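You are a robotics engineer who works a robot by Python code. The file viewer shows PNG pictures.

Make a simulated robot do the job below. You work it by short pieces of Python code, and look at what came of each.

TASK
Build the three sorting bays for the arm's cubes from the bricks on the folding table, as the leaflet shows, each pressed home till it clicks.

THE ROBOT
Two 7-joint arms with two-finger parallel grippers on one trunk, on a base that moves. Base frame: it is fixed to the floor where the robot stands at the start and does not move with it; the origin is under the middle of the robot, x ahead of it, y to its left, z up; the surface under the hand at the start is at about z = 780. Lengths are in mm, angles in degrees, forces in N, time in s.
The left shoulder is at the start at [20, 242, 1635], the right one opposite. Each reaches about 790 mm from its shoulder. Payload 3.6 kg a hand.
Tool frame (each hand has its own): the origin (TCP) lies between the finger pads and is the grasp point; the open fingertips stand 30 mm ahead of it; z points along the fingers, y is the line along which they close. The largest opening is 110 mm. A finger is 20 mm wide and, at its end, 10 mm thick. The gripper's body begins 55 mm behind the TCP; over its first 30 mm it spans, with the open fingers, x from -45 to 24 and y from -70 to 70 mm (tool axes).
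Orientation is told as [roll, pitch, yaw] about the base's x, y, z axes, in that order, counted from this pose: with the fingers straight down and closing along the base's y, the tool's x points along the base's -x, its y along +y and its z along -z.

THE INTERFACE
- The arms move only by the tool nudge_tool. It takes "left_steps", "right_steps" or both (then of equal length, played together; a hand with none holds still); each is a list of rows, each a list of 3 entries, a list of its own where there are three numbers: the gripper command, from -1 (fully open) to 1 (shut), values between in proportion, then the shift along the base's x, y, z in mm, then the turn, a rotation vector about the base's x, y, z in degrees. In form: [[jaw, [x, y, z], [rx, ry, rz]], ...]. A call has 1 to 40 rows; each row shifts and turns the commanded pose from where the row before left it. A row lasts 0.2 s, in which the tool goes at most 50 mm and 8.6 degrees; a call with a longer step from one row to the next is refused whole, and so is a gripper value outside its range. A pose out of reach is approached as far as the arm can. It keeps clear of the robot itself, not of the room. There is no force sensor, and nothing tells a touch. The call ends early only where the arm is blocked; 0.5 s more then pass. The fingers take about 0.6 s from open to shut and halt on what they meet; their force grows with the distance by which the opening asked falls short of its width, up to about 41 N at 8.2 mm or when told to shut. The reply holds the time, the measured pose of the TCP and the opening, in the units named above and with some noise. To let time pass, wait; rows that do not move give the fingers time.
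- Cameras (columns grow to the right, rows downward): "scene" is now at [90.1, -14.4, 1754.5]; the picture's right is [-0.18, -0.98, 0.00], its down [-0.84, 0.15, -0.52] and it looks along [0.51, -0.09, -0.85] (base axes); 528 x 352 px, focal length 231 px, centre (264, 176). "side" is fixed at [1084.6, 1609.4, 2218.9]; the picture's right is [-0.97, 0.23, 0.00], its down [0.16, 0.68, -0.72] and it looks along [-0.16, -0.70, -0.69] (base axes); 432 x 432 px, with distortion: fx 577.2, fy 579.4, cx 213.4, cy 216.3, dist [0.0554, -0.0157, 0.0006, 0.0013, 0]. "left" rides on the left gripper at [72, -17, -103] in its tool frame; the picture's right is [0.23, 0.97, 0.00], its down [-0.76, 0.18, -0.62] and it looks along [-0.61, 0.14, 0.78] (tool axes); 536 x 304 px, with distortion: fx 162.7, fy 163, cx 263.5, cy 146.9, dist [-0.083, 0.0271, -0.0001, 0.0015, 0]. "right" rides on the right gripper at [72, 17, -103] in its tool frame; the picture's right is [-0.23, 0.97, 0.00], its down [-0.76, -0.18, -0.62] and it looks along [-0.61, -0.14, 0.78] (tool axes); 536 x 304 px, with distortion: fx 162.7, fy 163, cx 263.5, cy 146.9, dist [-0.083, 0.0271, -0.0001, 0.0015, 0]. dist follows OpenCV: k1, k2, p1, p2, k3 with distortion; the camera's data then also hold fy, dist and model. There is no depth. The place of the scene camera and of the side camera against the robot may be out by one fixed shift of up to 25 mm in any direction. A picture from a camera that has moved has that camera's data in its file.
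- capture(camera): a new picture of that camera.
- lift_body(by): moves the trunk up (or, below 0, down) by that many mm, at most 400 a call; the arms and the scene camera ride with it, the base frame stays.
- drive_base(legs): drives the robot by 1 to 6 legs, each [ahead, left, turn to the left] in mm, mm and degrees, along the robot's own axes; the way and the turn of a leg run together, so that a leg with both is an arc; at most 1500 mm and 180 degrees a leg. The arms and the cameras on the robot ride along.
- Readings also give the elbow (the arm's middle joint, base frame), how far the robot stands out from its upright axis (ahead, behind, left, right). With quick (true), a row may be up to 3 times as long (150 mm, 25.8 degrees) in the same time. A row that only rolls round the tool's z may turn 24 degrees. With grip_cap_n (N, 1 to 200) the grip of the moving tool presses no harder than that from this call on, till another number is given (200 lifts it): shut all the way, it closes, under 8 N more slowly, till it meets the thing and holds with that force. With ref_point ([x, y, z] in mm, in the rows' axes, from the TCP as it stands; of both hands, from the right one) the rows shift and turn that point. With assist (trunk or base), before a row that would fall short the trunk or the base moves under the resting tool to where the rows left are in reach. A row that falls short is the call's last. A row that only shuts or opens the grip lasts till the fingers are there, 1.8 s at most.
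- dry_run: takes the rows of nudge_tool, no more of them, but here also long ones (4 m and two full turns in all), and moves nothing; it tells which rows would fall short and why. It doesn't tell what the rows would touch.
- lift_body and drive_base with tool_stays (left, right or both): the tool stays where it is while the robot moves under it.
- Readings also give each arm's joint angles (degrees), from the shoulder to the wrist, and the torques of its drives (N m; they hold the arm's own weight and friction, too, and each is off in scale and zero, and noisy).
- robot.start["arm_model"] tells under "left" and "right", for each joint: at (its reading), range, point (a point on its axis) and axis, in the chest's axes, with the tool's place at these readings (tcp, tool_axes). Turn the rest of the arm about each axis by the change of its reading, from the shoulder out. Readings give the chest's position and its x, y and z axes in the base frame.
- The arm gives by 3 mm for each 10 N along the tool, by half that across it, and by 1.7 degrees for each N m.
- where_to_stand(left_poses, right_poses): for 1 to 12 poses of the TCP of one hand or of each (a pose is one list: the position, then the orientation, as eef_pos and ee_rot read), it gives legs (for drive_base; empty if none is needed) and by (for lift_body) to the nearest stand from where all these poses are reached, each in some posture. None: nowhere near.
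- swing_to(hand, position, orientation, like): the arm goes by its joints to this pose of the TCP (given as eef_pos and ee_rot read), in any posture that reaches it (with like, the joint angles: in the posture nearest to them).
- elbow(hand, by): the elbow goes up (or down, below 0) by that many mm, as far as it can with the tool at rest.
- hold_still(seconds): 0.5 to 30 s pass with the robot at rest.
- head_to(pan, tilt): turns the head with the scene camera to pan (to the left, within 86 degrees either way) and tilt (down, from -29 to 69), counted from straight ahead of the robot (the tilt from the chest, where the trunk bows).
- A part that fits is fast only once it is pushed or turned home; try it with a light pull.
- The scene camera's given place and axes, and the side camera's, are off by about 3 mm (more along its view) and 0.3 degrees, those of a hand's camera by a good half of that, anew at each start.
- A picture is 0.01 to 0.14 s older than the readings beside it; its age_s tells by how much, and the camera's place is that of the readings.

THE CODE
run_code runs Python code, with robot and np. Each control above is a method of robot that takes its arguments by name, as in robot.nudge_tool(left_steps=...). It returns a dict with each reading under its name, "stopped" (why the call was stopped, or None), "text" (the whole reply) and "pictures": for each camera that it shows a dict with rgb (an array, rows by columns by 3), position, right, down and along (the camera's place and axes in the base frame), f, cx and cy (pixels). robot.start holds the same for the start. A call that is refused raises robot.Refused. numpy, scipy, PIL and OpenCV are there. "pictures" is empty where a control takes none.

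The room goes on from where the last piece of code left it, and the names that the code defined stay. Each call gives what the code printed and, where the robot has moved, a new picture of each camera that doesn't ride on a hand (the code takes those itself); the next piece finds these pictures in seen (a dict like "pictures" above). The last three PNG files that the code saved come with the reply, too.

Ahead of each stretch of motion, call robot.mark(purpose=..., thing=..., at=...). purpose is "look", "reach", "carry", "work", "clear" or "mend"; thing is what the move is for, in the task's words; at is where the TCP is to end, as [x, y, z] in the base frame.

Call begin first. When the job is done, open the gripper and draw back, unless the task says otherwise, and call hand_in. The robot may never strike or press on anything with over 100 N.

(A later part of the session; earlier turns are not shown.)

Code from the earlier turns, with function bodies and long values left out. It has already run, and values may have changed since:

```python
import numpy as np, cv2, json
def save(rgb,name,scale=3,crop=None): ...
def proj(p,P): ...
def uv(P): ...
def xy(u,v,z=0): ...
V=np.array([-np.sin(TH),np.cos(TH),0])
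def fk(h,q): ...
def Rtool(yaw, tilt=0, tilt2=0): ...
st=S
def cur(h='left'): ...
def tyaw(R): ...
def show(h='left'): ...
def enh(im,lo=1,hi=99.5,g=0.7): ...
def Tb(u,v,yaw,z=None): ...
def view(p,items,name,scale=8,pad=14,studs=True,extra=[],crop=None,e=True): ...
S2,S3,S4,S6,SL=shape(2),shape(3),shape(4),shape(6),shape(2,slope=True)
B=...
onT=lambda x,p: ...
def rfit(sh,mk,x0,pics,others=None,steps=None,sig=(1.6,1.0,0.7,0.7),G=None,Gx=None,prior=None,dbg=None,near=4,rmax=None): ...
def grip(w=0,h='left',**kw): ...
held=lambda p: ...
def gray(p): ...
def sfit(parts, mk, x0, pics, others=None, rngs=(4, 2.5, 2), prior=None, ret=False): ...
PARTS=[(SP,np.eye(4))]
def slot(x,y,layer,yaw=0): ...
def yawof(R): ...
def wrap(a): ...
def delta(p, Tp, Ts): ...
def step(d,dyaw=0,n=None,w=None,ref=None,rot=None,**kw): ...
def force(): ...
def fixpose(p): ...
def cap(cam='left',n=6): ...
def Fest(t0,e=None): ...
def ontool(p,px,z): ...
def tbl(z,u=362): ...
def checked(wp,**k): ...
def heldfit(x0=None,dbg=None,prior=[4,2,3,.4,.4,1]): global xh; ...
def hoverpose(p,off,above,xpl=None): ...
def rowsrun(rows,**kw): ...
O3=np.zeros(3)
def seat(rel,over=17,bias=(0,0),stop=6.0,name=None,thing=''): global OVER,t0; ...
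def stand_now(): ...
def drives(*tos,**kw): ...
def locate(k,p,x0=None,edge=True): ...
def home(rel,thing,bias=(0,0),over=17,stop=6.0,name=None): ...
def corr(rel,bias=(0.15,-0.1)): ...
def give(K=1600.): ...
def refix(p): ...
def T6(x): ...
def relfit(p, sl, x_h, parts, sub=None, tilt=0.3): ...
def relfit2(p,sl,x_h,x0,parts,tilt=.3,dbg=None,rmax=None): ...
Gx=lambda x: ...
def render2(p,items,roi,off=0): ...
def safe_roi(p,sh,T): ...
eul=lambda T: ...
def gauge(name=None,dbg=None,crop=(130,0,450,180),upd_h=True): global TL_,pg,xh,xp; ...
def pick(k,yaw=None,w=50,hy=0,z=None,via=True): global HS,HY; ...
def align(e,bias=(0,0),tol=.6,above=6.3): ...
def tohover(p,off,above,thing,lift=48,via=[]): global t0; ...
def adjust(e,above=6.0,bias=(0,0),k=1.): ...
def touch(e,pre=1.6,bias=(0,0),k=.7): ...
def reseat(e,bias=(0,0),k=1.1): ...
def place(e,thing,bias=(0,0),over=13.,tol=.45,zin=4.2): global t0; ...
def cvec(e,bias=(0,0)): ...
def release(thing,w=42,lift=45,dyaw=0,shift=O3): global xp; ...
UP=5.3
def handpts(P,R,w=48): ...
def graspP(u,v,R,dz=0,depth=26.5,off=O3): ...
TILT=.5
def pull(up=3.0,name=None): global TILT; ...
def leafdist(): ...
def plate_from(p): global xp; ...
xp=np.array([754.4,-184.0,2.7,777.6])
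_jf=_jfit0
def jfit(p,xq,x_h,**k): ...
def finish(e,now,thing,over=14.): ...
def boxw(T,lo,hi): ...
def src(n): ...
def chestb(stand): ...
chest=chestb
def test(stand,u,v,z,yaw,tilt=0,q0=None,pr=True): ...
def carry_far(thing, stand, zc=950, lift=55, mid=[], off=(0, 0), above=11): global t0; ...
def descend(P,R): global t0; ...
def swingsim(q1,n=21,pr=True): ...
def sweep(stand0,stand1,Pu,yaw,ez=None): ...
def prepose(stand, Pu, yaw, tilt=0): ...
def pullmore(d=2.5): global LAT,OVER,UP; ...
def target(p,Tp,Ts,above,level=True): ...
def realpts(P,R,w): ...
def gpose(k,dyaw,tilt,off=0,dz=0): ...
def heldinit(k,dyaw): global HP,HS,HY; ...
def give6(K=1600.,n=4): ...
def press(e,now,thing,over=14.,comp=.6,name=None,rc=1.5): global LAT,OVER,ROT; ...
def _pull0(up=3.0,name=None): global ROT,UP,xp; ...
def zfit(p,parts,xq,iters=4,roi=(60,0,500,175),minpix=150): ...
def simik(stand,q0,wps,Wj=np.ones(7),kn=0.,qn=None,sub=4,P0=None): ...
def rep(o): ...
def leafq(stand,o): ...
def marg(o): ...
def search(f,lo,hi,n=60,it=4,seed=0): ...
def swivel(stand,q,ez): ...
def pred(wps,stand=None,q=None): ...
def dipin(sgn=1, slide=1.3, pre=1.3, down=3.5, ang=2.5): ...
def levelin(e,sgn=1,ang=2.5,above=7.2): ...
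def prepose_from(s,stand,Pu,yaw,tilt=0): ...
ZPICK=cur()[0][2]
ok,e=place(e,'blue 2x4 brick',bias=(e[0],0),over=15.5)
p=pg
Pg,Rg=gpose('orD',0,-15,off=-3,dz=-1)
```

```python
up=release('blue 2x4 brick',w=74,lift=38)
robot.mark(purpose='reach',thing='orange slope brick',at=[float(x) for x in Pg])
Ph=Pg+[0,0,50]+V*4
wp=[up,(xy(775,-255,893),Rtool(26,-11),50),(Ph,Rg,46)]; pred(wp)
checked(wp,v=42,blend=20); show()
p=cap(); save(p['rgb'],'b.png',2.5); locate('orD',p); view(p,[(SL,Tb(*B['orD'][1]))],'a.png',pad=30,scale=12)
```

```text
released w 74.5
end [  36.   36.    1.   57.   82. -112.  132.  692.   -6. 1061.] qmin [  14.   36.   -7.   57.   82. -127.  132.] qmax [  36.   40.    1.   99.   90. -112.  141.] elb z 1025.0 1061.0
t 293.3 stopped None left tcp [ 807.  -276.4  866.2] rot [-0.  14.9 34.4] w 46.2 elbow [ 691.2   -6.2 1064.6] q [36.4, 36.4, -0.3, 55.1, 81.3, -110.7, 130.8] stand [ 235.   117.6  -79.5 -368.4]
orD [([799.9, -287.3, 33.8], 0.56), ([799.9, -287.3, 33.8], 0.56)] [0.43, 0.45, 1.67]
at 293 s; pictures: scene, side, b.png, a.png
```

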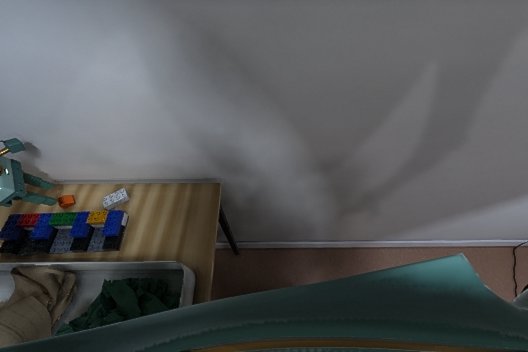

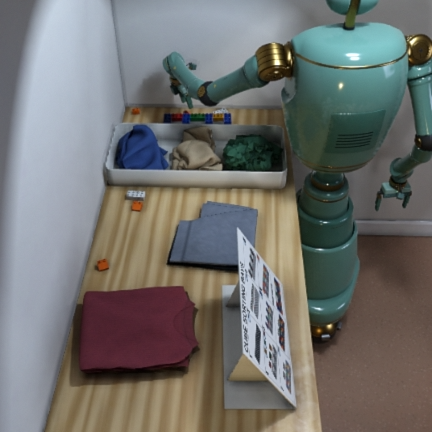

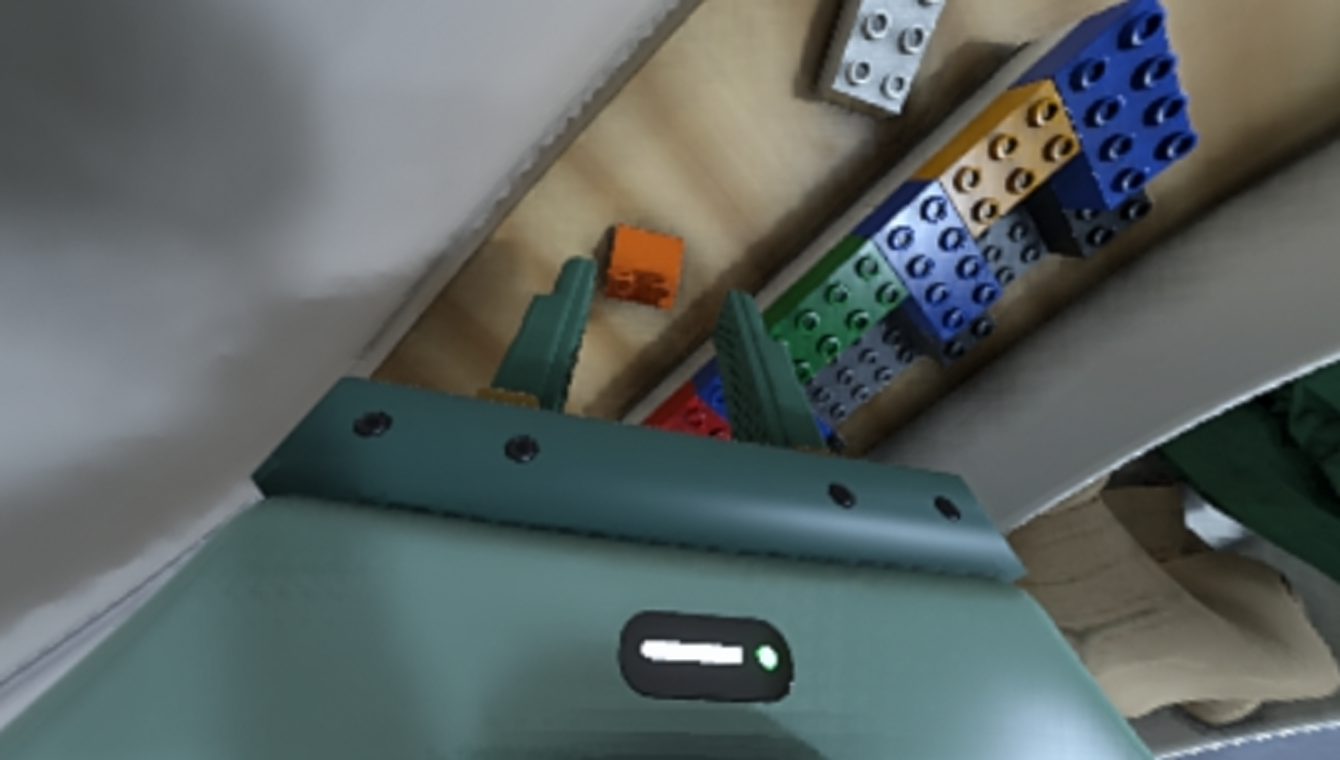

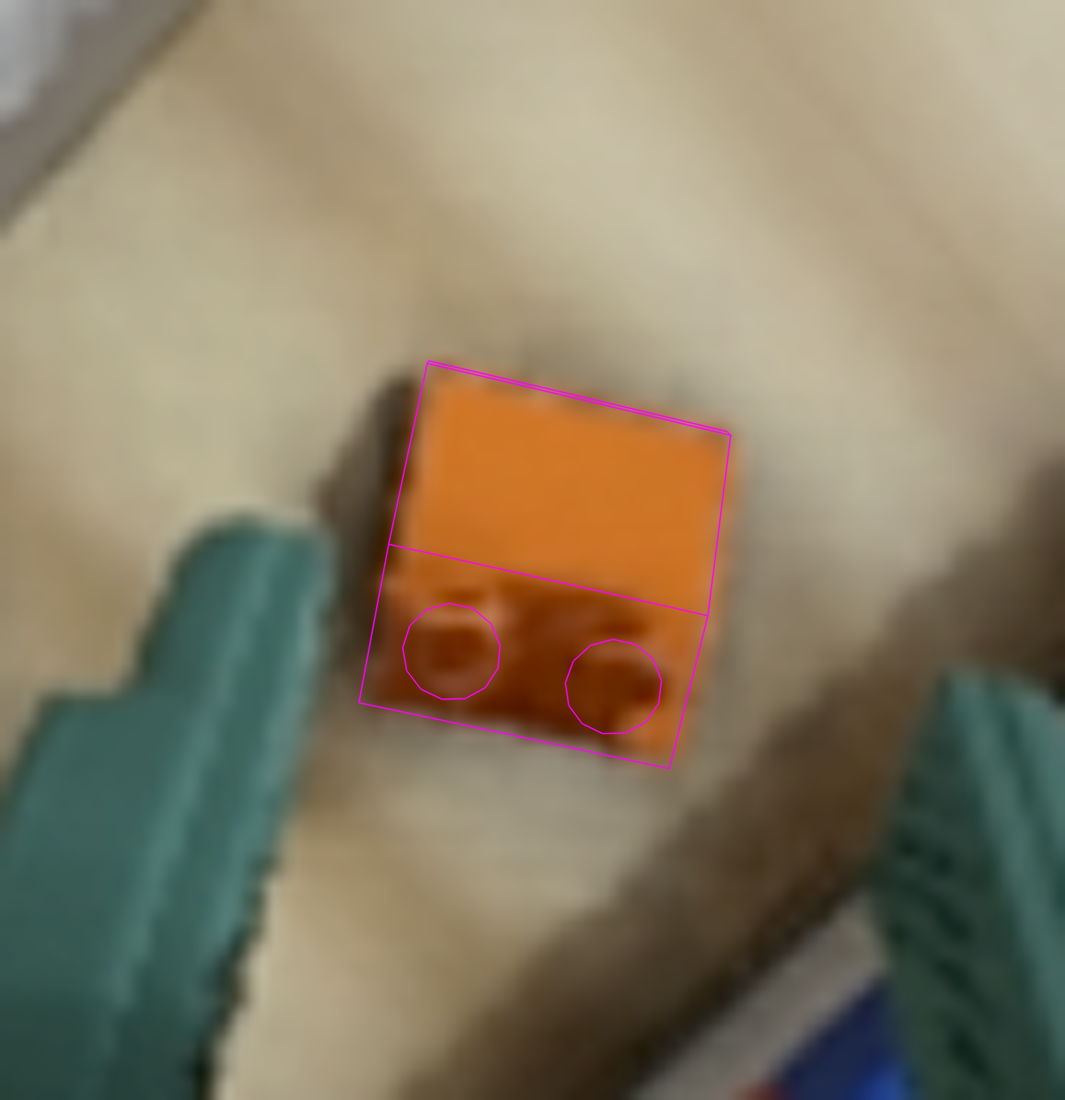

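```python
xq,i=sfit(PARTS,lambda x,p:Tb(*x),xp,[p],prior=[10,10,3,3]); print(xq,i)
_=zfit(p,PARTS,xq,iters=3,roi=(240,0,490,180))
B['orD'][1][2]=34.2
Pg,Rg=gpose('orD',0,-15,off=-3,dz=-1)
checked([(Pg,Rg,44)],v=36); show(); x0=heldinit('orD',0); HP=x0[4]; ZPICK=cur()[0][2]
grip(0); p=heldfit(x0,prior=[4,1,1.5,.15,.4,.7],dbg='b.png'); view(p,held(p),'a.png',pad=25,scale=12)
```

```text
[ 752.2 -188.9    2.3  777. ] {'n': 39, 'med': 0.37, 'sd': [0.16, 0.2, 0.08, 0.2]}
a [-0.  -0.3 -1.  -0.3 -0.  -0.1] last 0.32 [0,-32,L0] 0.68±0.37 [96,-32,L0] 0.35±0.67 [-96,-32,L0] 1.08±0.32 [-128,16,L0] 0.49±0.24 [-48,16,L0] 0.03±0.38 [-88,-32,L1] 0.34±0.22 [0,-32,L1] 0.06±0.27 [88,-32,L1] 0.10±0.83 [-128,-16,L1] 0.55±0.21 [-48,-16,L1] 0.24±0.22
t 294.4 stopped None left tcp [ 807.2 -281.2  818.2] rot [ 0.1 14.9 34.4] w 44.6 elbow [ 681.5  -27.4 1072.5] q [40.7, 33.5, -2.7, 40.3, 73.6, -98.0, 118.3] stand [ 235.   117.6  -79.5 -368.4]
x0 [ -0.4   0.   38.4   0.  -14.9   0.1]
 held [-0.3, 0.22, 38.76, 0.0, -14.88, -0.02] 0.69 [0.61, 0.29, 0.98, 0.15, 0.39, 0.57] w 30.4
at 295 s; pictures: scene, side, b.png, a.png
```

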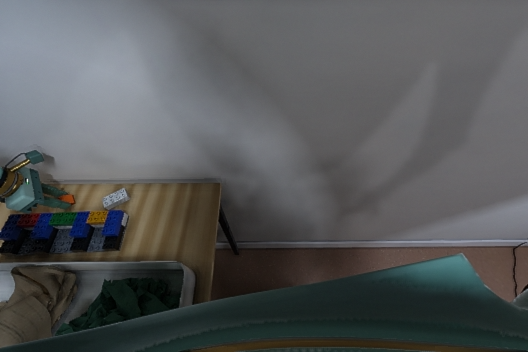

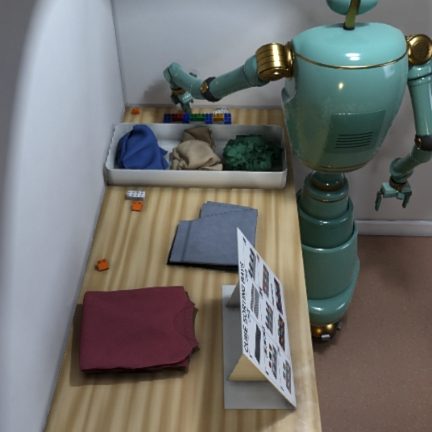

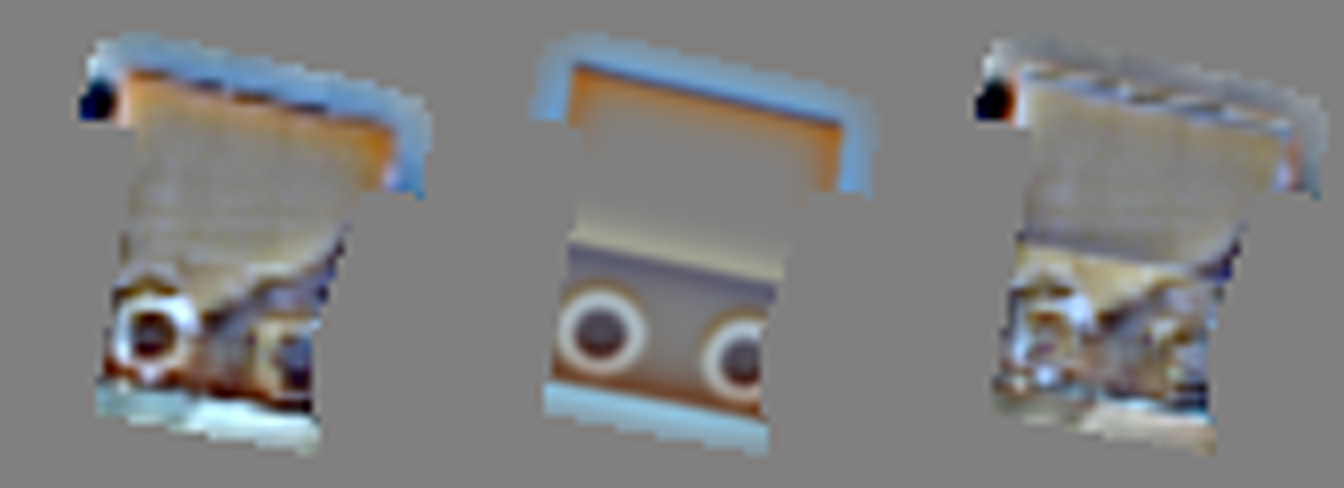

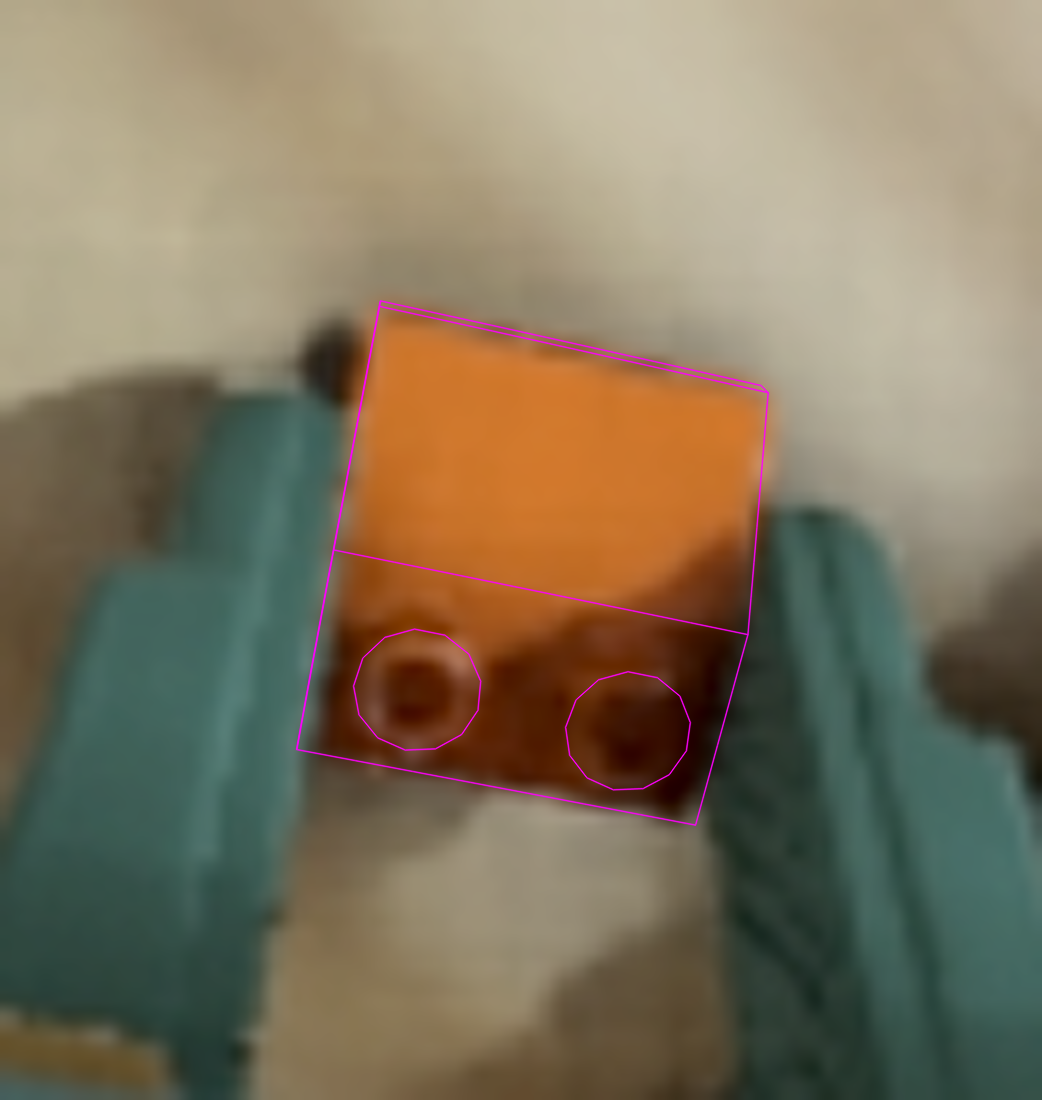

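```python
SLOT=slot(48,32,1,-90); xp=np.array([752.,-188.9,2.25,777.6])+[1.2,2.4,0,0]
P,R=hoverpose(p,(0,5),12); print(uv(P),tyaw(R)); robot.mark(purpose='carry',thing='orange slope brick',at=[float(x) for x in P-[0,0,12]])
P0,R_=cur()
wp=[(P0+[0,0,62]+V*3,R_,0),(xy(803,-225,898),Rtool(-15,HP),0),(P+[0,0,38],Rtool(tyaw(R)[2]+6,HP),0),(P,R,0)]; pred(wp)
checked(wp,blend=20,v=42); show(); t0=np.array(st['left_joint torques'])
e=gauge('a.png'); e=gauge(dbg='b.png'); print('height by TCP',cur()[0][2]-ZPICK-25.8)
```

```text
[ 799.9 -157.3  855.9] [  0.   14.9 -87.7]
end [  20.   36.    5.   79.   86. -144.   37.  682.   57. 1029.] qmin [  20.   35.   -2.   48.   77. -151.   37.] qmax [  39.   44.    5.   82.  104. -104.  133.] elb z 1029.0 1069.0
t 299.2 stopped None left tcp [ 799.  -157.6  855. ] rot [  0.   15.2 -87.7] w 30.4 elbow [ 707.3   64.8 1051.3] q [20.3, 43.1, -5.3, 76.5, 90.2, -136.0, 37.0] stand [ 234.9  117.5  -79.5 -369.2]
 OFF [-0.39, 4.6, 11.08, 0.07] tilt [ 0.4 -0.2] held [-0.46, -0.06, 38.95, -0.01, -14.9, -0.01] plate [ 752.3 -186.4    2.2  778.3] 38 {'r2': 0.66, 'last': 0.1, 'sd': [0.1, 0.09, 0.14, 0.64, 0.22, 1.04]} tcp [ 799.  -157.6  855. ] [  0.   15.2 -87.7] F -0.0
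 OFF [-0.37, 4.51, 10.83, 0.06] tilt [ 0.4 -0.2] held [-0.61, -0.05, 39.17, -0.01, -14.9, 0.0] plate [ 752.3 -186.4    2.2  778.3] 38 {'r2': 0.66, 'last': 0.1, 'sd': [0.1, 0.09, 0.14, 0.64, 0.21, 1.07]} tcp [ 799.  -157.6  855. ] [  0.   15.2 -87.7] F -0.0
height by TCP 10.999999999999954
at 299 s; pictures: scene, side, a.png, b.png
```

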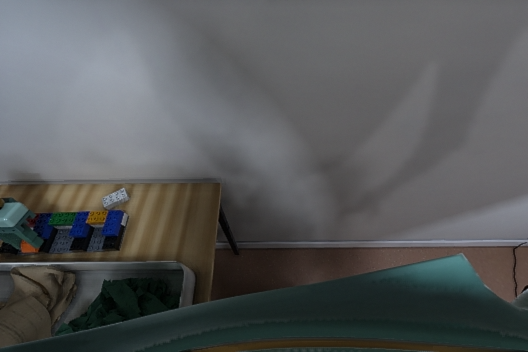

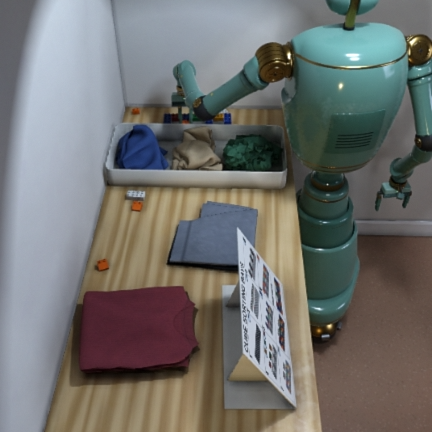

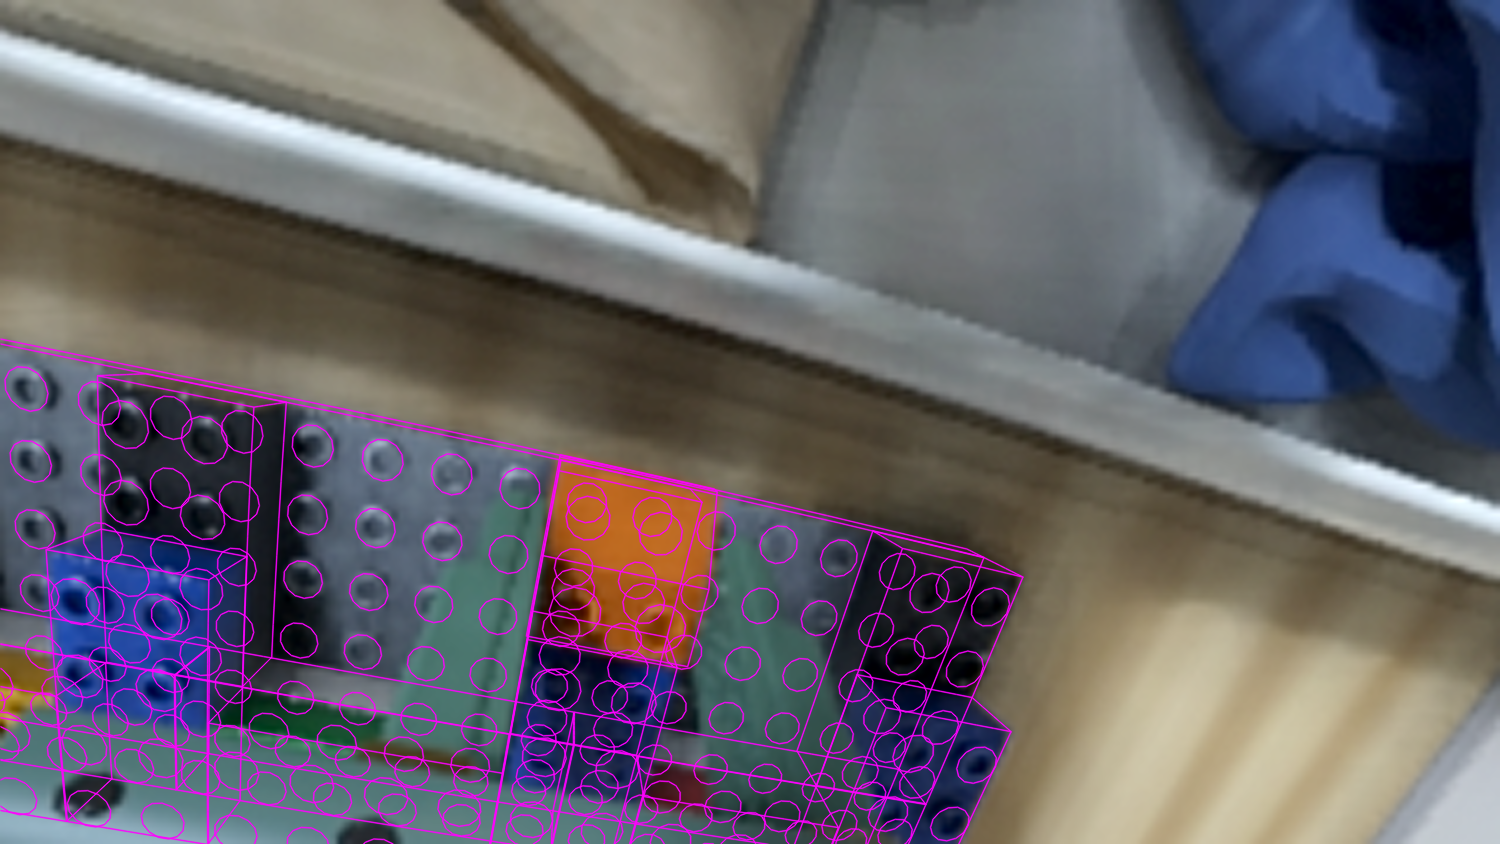

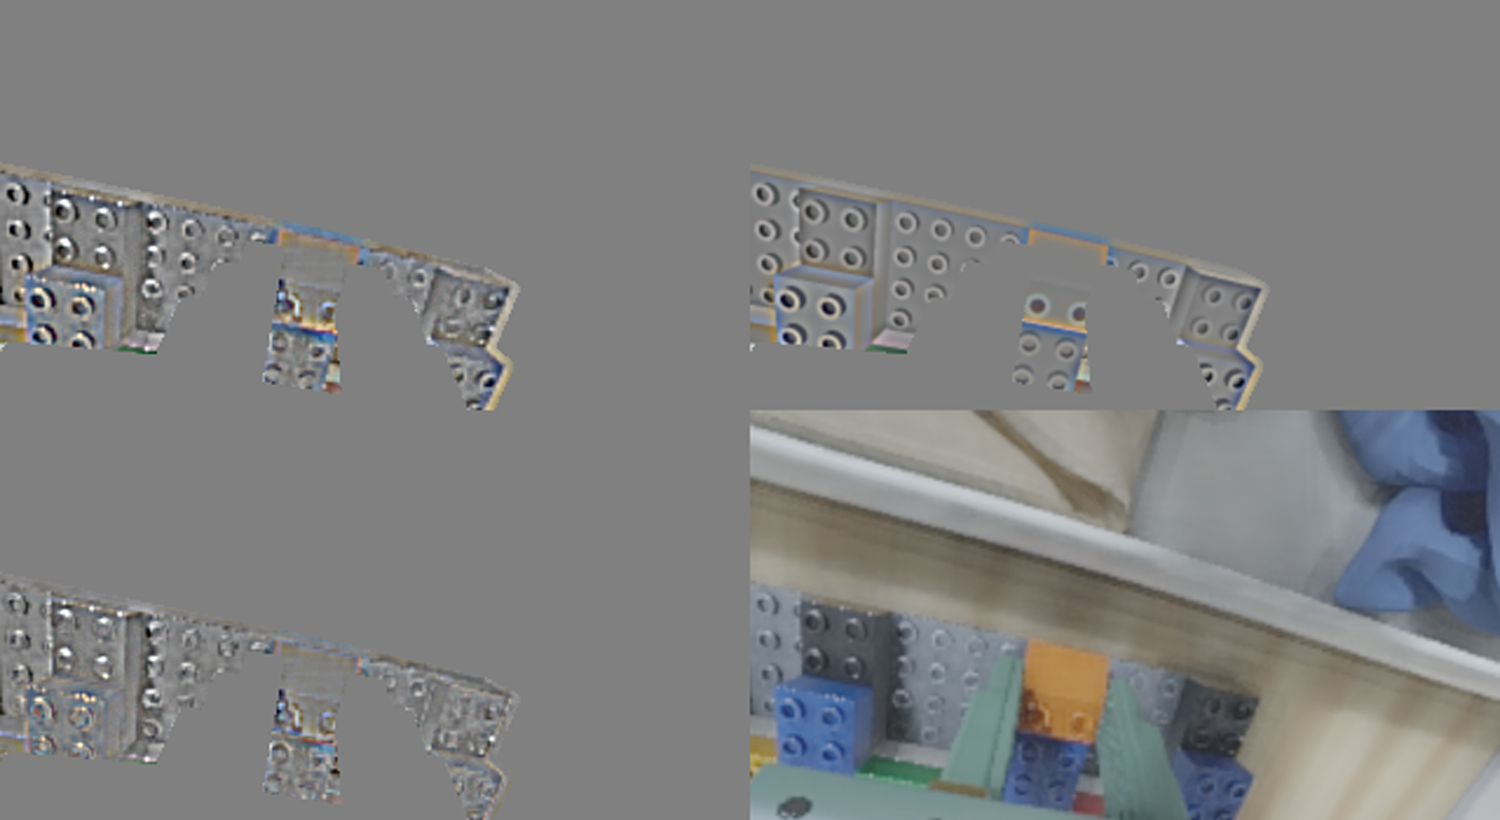

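```python
HPR=(2,.3,2,.12,.25,.5)
def jfit(p,xq,x_h,**k):
    k.setdefault('tilt',TILT); k.setdefault('hprior',HPR); x_h=np.array(x_h,float).copy()
    x_h[4]=HP+(x_h[4]-HP)*.3
    return _jf(p,xq,x_h,**k)
HPR=(2,.3,.15,.12,.2,.4); xh=np.array([-0.3,-0.05,38.7,0,HP,0])
e=gauge()
ok,e=place(e,'orange slope brick',bias=(0.0,0.0),over=13); print('height by TCP',cur()[0][2]-UP-ZPICK-25.8)
```

```text
OFF [-0.41, 4.68, 11.36, 0.05] tilt [ 0.4 -0.2] held [-0.31, -0.08, 38.7, -0.01, -14.91, 0.01] plate [ 752.3 -186.4    2.2  778.3] 38 {'r2': 0.66, 'last': 0.06, 'sd': [0.1, 0.09, 0.14, 0.39, 0.21, 0.15]} tcp [ 799.  -157.6  855. ] [  0.   15.2 -87.7] F -0.0
 OFF [0.42, -0.48, 6.77, 0.14] tilt [ 0.1 -0.1] held [-0.74, -0.09, 38.69, -0.01, -14.89, 0.04] plate [ 754.5 -187.3    2.1  779. ] 41 {'r2': 0.68, 'last': 0.1, 'sd': [0.09, 0.08, 0.13, 0.24, 0.2, 0.15]} tcp [ 802.3 -163.2  851.2] [ -0.1  14.9 -87.7] F -1.3
 OFF [0.39, -0.69, 2.45, -0.02] tilt [ 0.2 -0. ] held [-0.88, -0.02, 38.68, -0.0, -14.9, 0.09] plate [ 754.  -186.2    2.2  778.8] 38 {'r2': 0.69, 'last': 0.11, 'sd': [0.09, 0.07, 0.12, 0.26, 0.22, 0.15]} tcp [ 801.7 -162.1  846.7] [ -0.1  14.9 -87.8] F 1.9
 OFF [0.43, -0.79, -1.08, -0.04] tilt [ 0.4 -0.1] held [-1.0, 0.04, 38.68, -0.0, -14.9, 0.12] plate [ 752.8 -185.8    2.1  778.1] 36 {'r2': 0.68, 'last': 0.09, 'sd': [0.1, 0.08, 0.12, 0.39, 0.23, 0.15]} tcp [ 800.4 -161.8  842.5] [ -0.   15.1 -87.8] F 27.1
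 fell 4.2 over 11.3
 OFF [0.42, -0.7, -0.94, -0.12] tilt [0.1 0.3] held [-0.96, 0.03, 38.69, -0.0, -14.9, 0.16] plate [ 754.  -186.8    2.1  778.9] 35 {'r2': 0.68, 'last': 0.08, 'sd': [0.1, 0.08, 0.12, 0.41, 0.23, 0.15]} tcp [ 801.3 -163.2  845. ] [  0.1  15.3 -87.8] F -1.4
 rose 2.5
HOLDS
height by TCP -1.5000000000000462
at 303 s; pictures: scene, side, a.png
```

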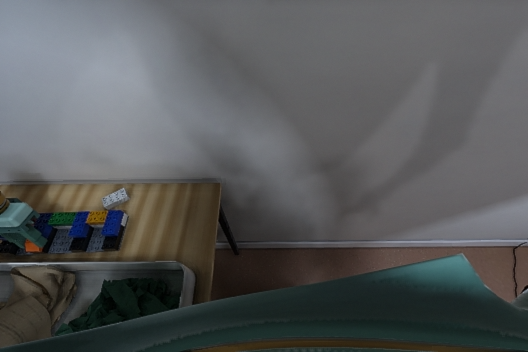

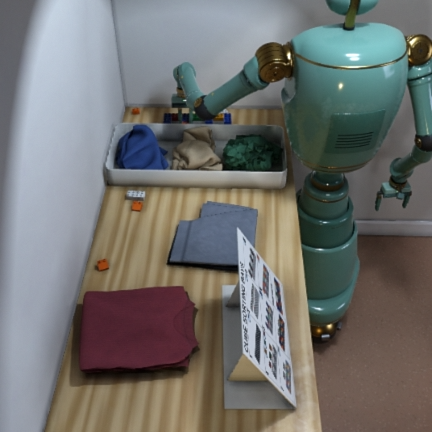

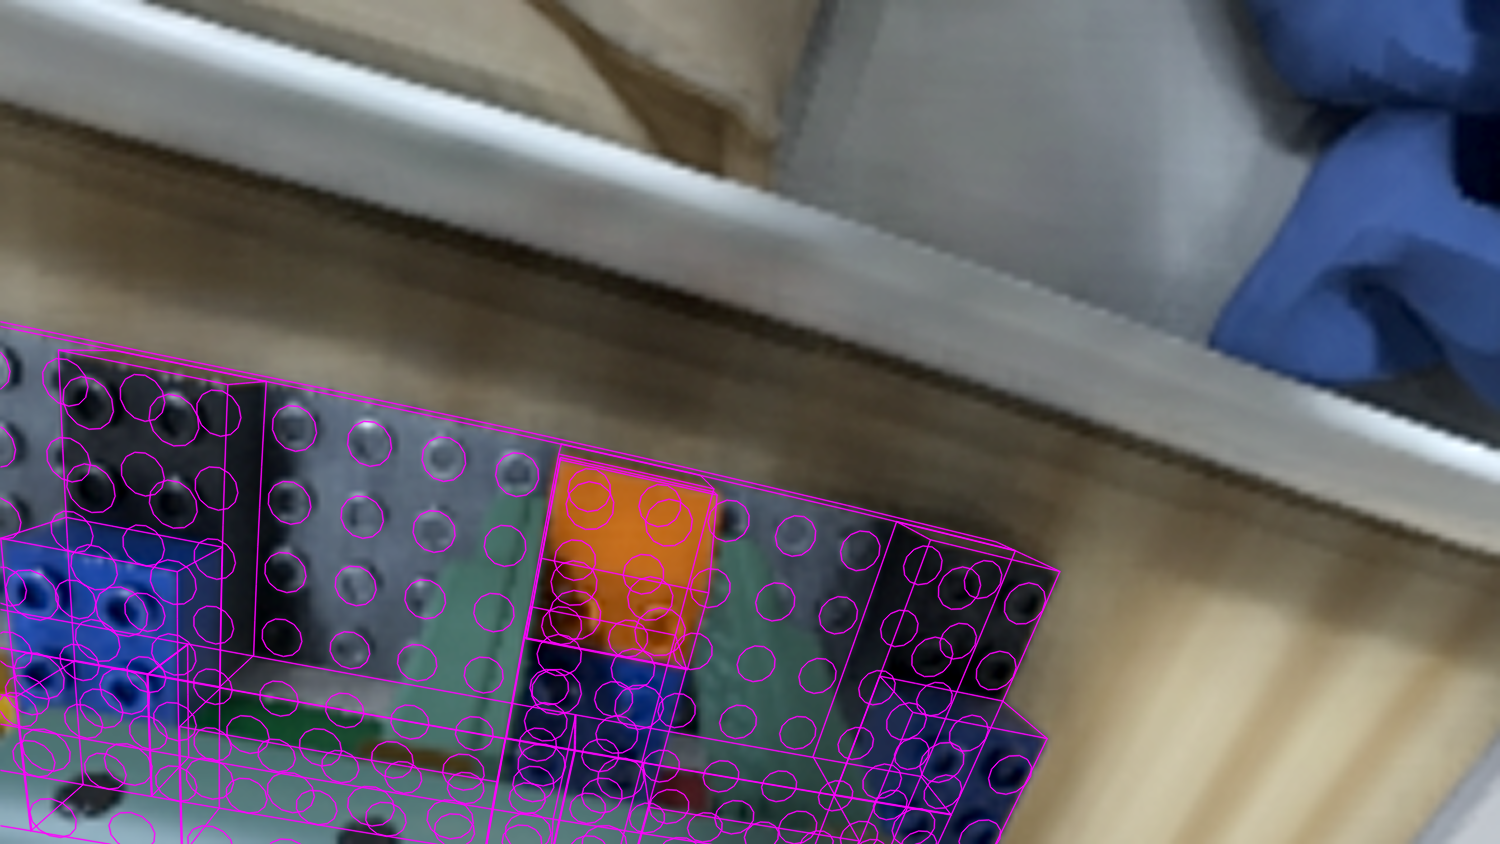

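```python
p=pg; save(p['rgb'],'a.png',2.6); print(proj(p,xy(1028,-293,790)[None]))
ps=cap('scene'); pd=cap('side')
out=[]
for pp,of in((ps,O3),(pd,np.array([15,-7,0]))):
    q=proj(pp,xy(1028+of[0],-293+of[1],790)[None])[0]; x_,y_=int(q[0]),int(q[1]); print(q)
    x_=max(x_,16); out.append(cv2.resize(enh(pp['rgb'][y_-14:y_+14,x_-16:x_+16],0.5,99.8,.8),None,fx=20,fy=20,interpolation=cv2.INTER_CUBIC))
save(np.hstack(out),'b.png',1)
```

```text
[[370.9 227.7]]
[-12.9 199. ]
[135.4 110.3]
at 303 s; pictures: a.png, b.png
```

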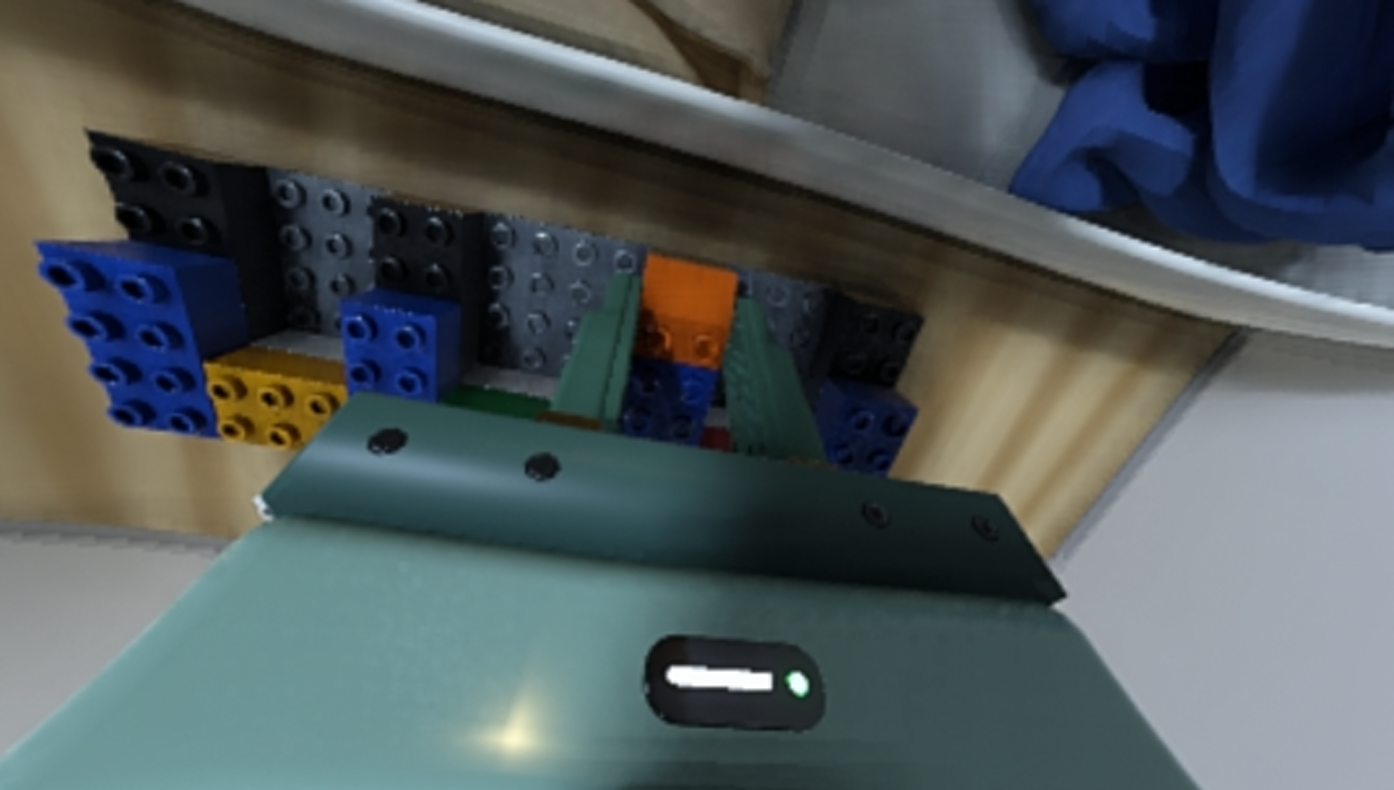

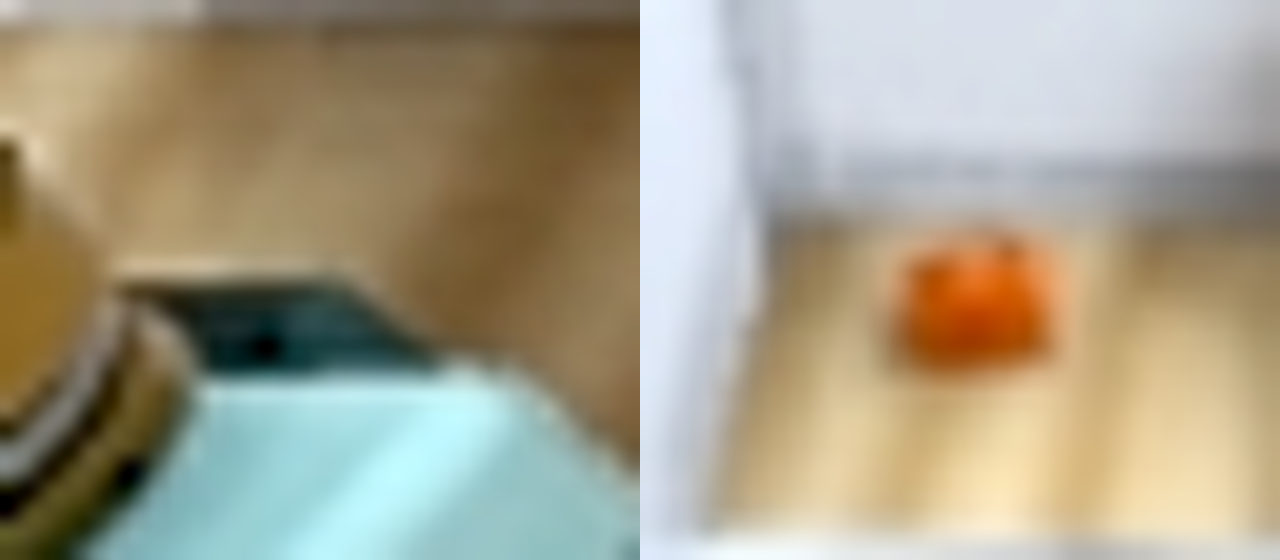

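```python
B['orC'][1]=np.array([1028,-293,-67.])
s=stand_now(); q0=st['left_joint angles']
for SC,by,tl in(((243,-85,-80),-370,22),((243,-85,-80),-395,20),((243,-85,-85),-395,20),((243,-85,-90),-395,20)):
    s1=np.r_[SC,by]; Pg,Rg=gpose('orC',0,tl,off=-2,dz=-1); q_=realpts(Pg,Rg,44)
    Pm,Rm=prepose_from(s,SC,(930,-205,944),-67,tl)
    o0=simik(s,q0,[(xy(801,-163,885),Rtool(-88,-15),0),(xy(830,-120,940),Rtool(-80,0),0),(Pm,Rm,0)],sub=2)
    o1=simik(s1,o0[-1,:7],[(Pg-Rg[:,2]*50,Rg,0),(Pg,Rg,0)],sub=2)
    c,Rc=chest(s1); pt=fk('left',o1[-1,:7])[2]
    o2=simik(s1,o1[-1,:7],[(Pg-Rg[:,2]*70,Rg,0),(xy(880,-145,900),Rtool(-88,tl),0),(xy(880,-145,845),Rtool(-88,tl),0)],sub=2)
    print(SC,by,tl,uv(Pm),'u max',q_[:,0].max().round(),'v min',q_[:,1].min().round(),'sw',np.linalg.norm(pt[5]-pt[1]).round()); [rep(o) for o in(o0,o1,o2)]
q_=realpts(*(lambda R:(graspP(880,-152,R,dz=25),R))(Rtool(-88,22)),41); print('at slot: points over the tray rim',q_[q_[:,1]>-115][:,2].min())
```

```text
(243, -85, -80) -370 22 [922.2   2.3 944. ] u max 1083.0 v min -317.0 sw 587.0
end [ -13.   33.   61.   98.   86. -116.   10.  660.  210. 1027.] qmin [ -13.   33.   -5.   78.   86. -141.   10.] qmax [  21.   52.   61.  101.  101. -116.   44.] elb z 1027.0 1076.0
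end [  20.   45.   39.   37.   62.  -77.  -28.  734. -125. 1068.] qmin [ -10.   35.   39.   37.   62. -113.  -28.] qmax [ 20.  45.  59.  93.  83. -77.   6.] elb z 1026.0 1068.0
end [ -17.   21.   65.   93.   85. -109.  -28.  606.   25.  999.] qmin [ -21.   21.   42.   47.   65. -114.  -28.] qmax [ 14.  44.  65.  98.  93. -83. -12.] elb z 999.0 1059.0
(243, -85, -80) -395 20 [922.2   2.3 944. ] u max 1084.0 v min -317.0 sw 574.0
end [ -14.   35.   60.   97.   87. -118.   12.  665.  210. 1031.] qmin [ -14.   35.   -5.   78.   87. -141.   12.] qmax [  21.   52.   60.  101.  101. -118.   44.] elb z 1031.0 1076.0
end [  16.   46.   39.   47.   66.  -85.  -20.  736. -117. 1040.] qmin [ -10.   36.   39.   47.   66. -115.  -20.] qmax [ 16.  46.  58.  92.  84. -85.   8.] elb z 1008.0 1040.0
end [ -17.   21.   67.   97.   89. -116.  -22.  611.   22.  979.] qmin [ -21.   21.   42.   54.   69. -120.  -22.] qmax [ 12.  46.  68. 102.  98. -91.  -6.] elb z 979.0 1036.0
(243, -85, -85) -395 20 [929.6  62.7 944. ] u max 1084.0 v min -317.0 sw 573.0
end [ -18.   32.   69.   97.   88. -119.    9.  649.  233. 1030.] qmin [ -18.   32.   -5.   78.   88. -141.    9.] qmax [  21.   52.   69.  103.  101. -119.   44.] elb z 1030.0 1076.0
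end [   8.   46.   50.   48.   67.  -86.  -22.  731. -127. 1038.] qmin [ -15.   34.   50.   48.   67. -116.  -22.] qmax [  8.  46.  67.  92.  85. -86.   6.] elb z 1008.0 1038.0
end [ -19.   19.   75.   96.   90. -118.  -25.  604.    3.  978.] qmin [ -24.   19.   53.   54.   70. -122.  -25.] qmax [  5.  45.  76. 100.  99. -92.  -8.] elb z 978.0 1035.0
(243, -85, -90) -395 20 [931.7 123.5 944. ] u max 1084.0 v min -317.0 sw 574.0
end [ -22.   29.   77.   97.   89. -119.    7.  632.  254. 1031.] qmin [ -22.   29.   -5.   78.   89. -141.    7.] qmax [  21.   52.   77.  105.  101. -119.   44.] elb z 1031.0 1076.0
end [   1.   46.   61.   47.   68.  -87.  -24.  727. -140. 1039.] qmin [ -19.   31.   61.   47.   68. -117.  -24.] qmax [  1.  46.  76.  91.  86. -87.   4.] elb z 1009.0 1039.0
end [ -20.   16.   83.   94.   91. -120.  -28.  599.  -16.  979.] qmin [ -26.   16.   64.   54.   70. -124.  -28.] qmax [ -2.  45.  83.  98. 100. -92. -11.] elb z 979.0 1035.0
at slot: points over the tray rim 884.5749259052112
at 303 s; pictures: none, as the robot has not moved
```

```python
up=release('orange slope brick',w=41,lift=38)
Pg,Rg=gpose('orC',0,23,off=-2,dz=-1); robot.mark(purpose='reach',thing='orange slope brick',at=[float(x) for x in Pg])
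SC=(241,-85,-80); Pm,Rm=prepose(SC,(925,-215,944),-67,23)
wp=[up,(xy(825,-125,940),Rtool(-80,0),46),(Pm,Rm,46)]; pred(wp)
checked(wp,v=45,blend=28); show()
drives(SC); show()
p=cap(); save(p['rgb'],'b.png',2.5); locate('orC',p); view(p,[(SL,Tb(*B['orC'][1]))],'a.png',pad=20,scale=14)
```

```text
released w 41.4
end [ -13.   33.   60.   99.   85. -114.   10.  658.  209. 1025.] qmin [ -13.   33.   -5.   77.   85. -141.   10.] qmax [  21.   52.   60.  102.  101. -114.   44.] elb z 1025.0 1075.0
t 306.6 stopped None left tcp [919.1  -6.7 943.6] rot [  0.3 -23.2 -66.7] w 45.4 elbow [ 656.2  210.6 1026.1] q [-13.1, 33.0, 59.1, 98.6, 84.4, -114.1, 10.0] stand [ 235.1  118.2  -79.5 -368.2]
t 308.9 stopped None left tcp [ 923.  -215.8  943.5] rot [  0.3 -23.1 -67.2] w 45.4 elbow [ 665.2    3.  1022.2] q [-13.0, 33.0, 59.1, 98.6, 84.3, -114.1, 10.0] stand [ 238.9  -84.5  -80.1 -368.5]
orC [([1029.5, -296.5, -70.5], 0.68), ([1029.6, -297.2, -82.0], 0.77)] [0.82, 0.93, 2.46]
at 309 s; pictures: scene, side, b.png, a.png
```

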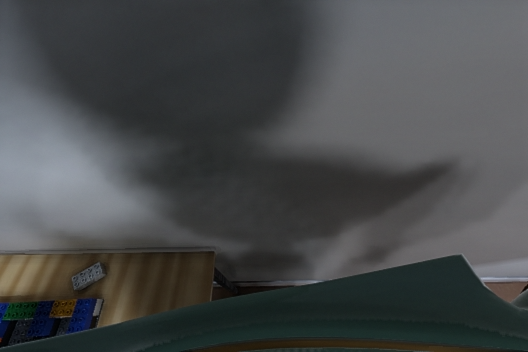

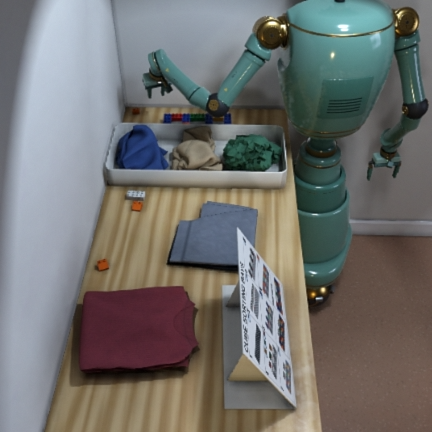

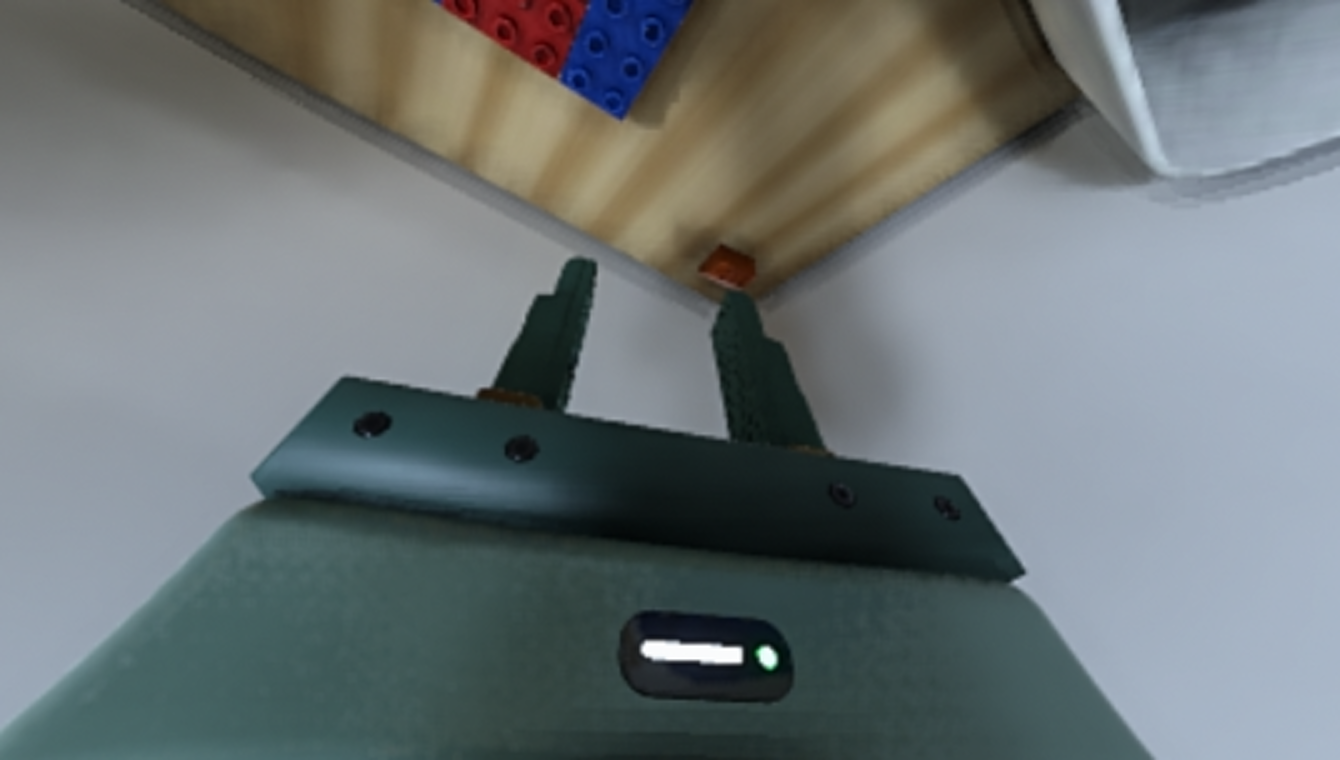

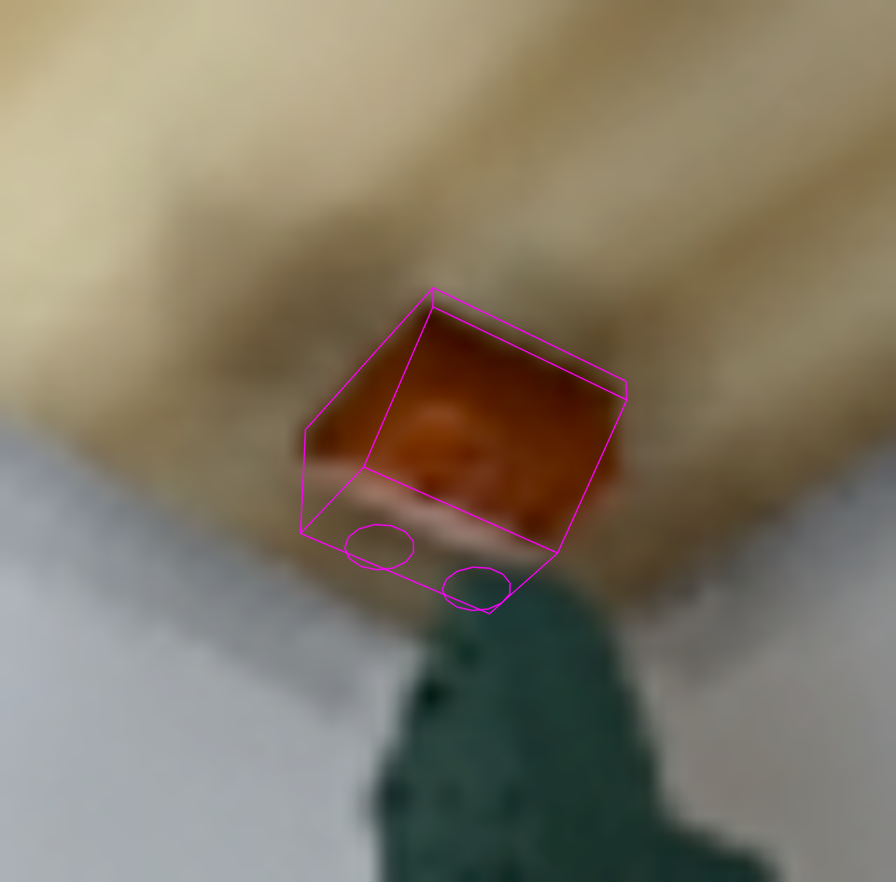

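```python
res=[]
for a_ in(10,40,70,100,130,190):
    try:
        x,i=rfit(SL,onT,np.array([1029,-295,a_],float),[p],steps=[.4,.4,1.],sig=(2,1.4,1.4,1.0,1.0,.7,.7),prior=[6,6,25]); res.append((i['r2'],x)); print(a_,x.round(1),i)
    except Exception as ex: print(a_,ex)
x=max(res,key=lambda r:r[0])[1]; B['orC'][1]=x; view(p,[(SL,Tb(*x))],'a.png',pad=12,scale=18); view(p,[],'b.png',crop=(268,86,316,128),scale=18,extra=[np.array([cur()[0]]*2)])
```

```text
10 [1029.3 -299.1   11.1] {'r2': 0.74, 'sd': [1.24, 0.7, 3.93], 'last': 0.02}
40 [1030.  -298.9   18.5] {'r2': 0.7, 'sd': [1.09, 0.84, 3.79], 'last': 1.06}
70 [1029.5 -298.9   98.8] {'r2': 0.86, 'sd': [0.53, 0.49, 2.15], 'last': 0.09}
100 [1029.6 -298.9   99.4] {'r2': 0.86, 'sd': [0.6, 0.51, 2.33], 'last': 0.23}
130 [1029.4 -298.8   99.9] {'r2': 0.86, 'sd': [0.56, 0.52, 2.17], 'last': 0.12}
190 [1030.  -298.7  188. ] {'r2': 0.69, 'sd': [0.83, 0.91, 3.45], 'last': 0.6}
at 309 s; pictures: a.png, b.png
```

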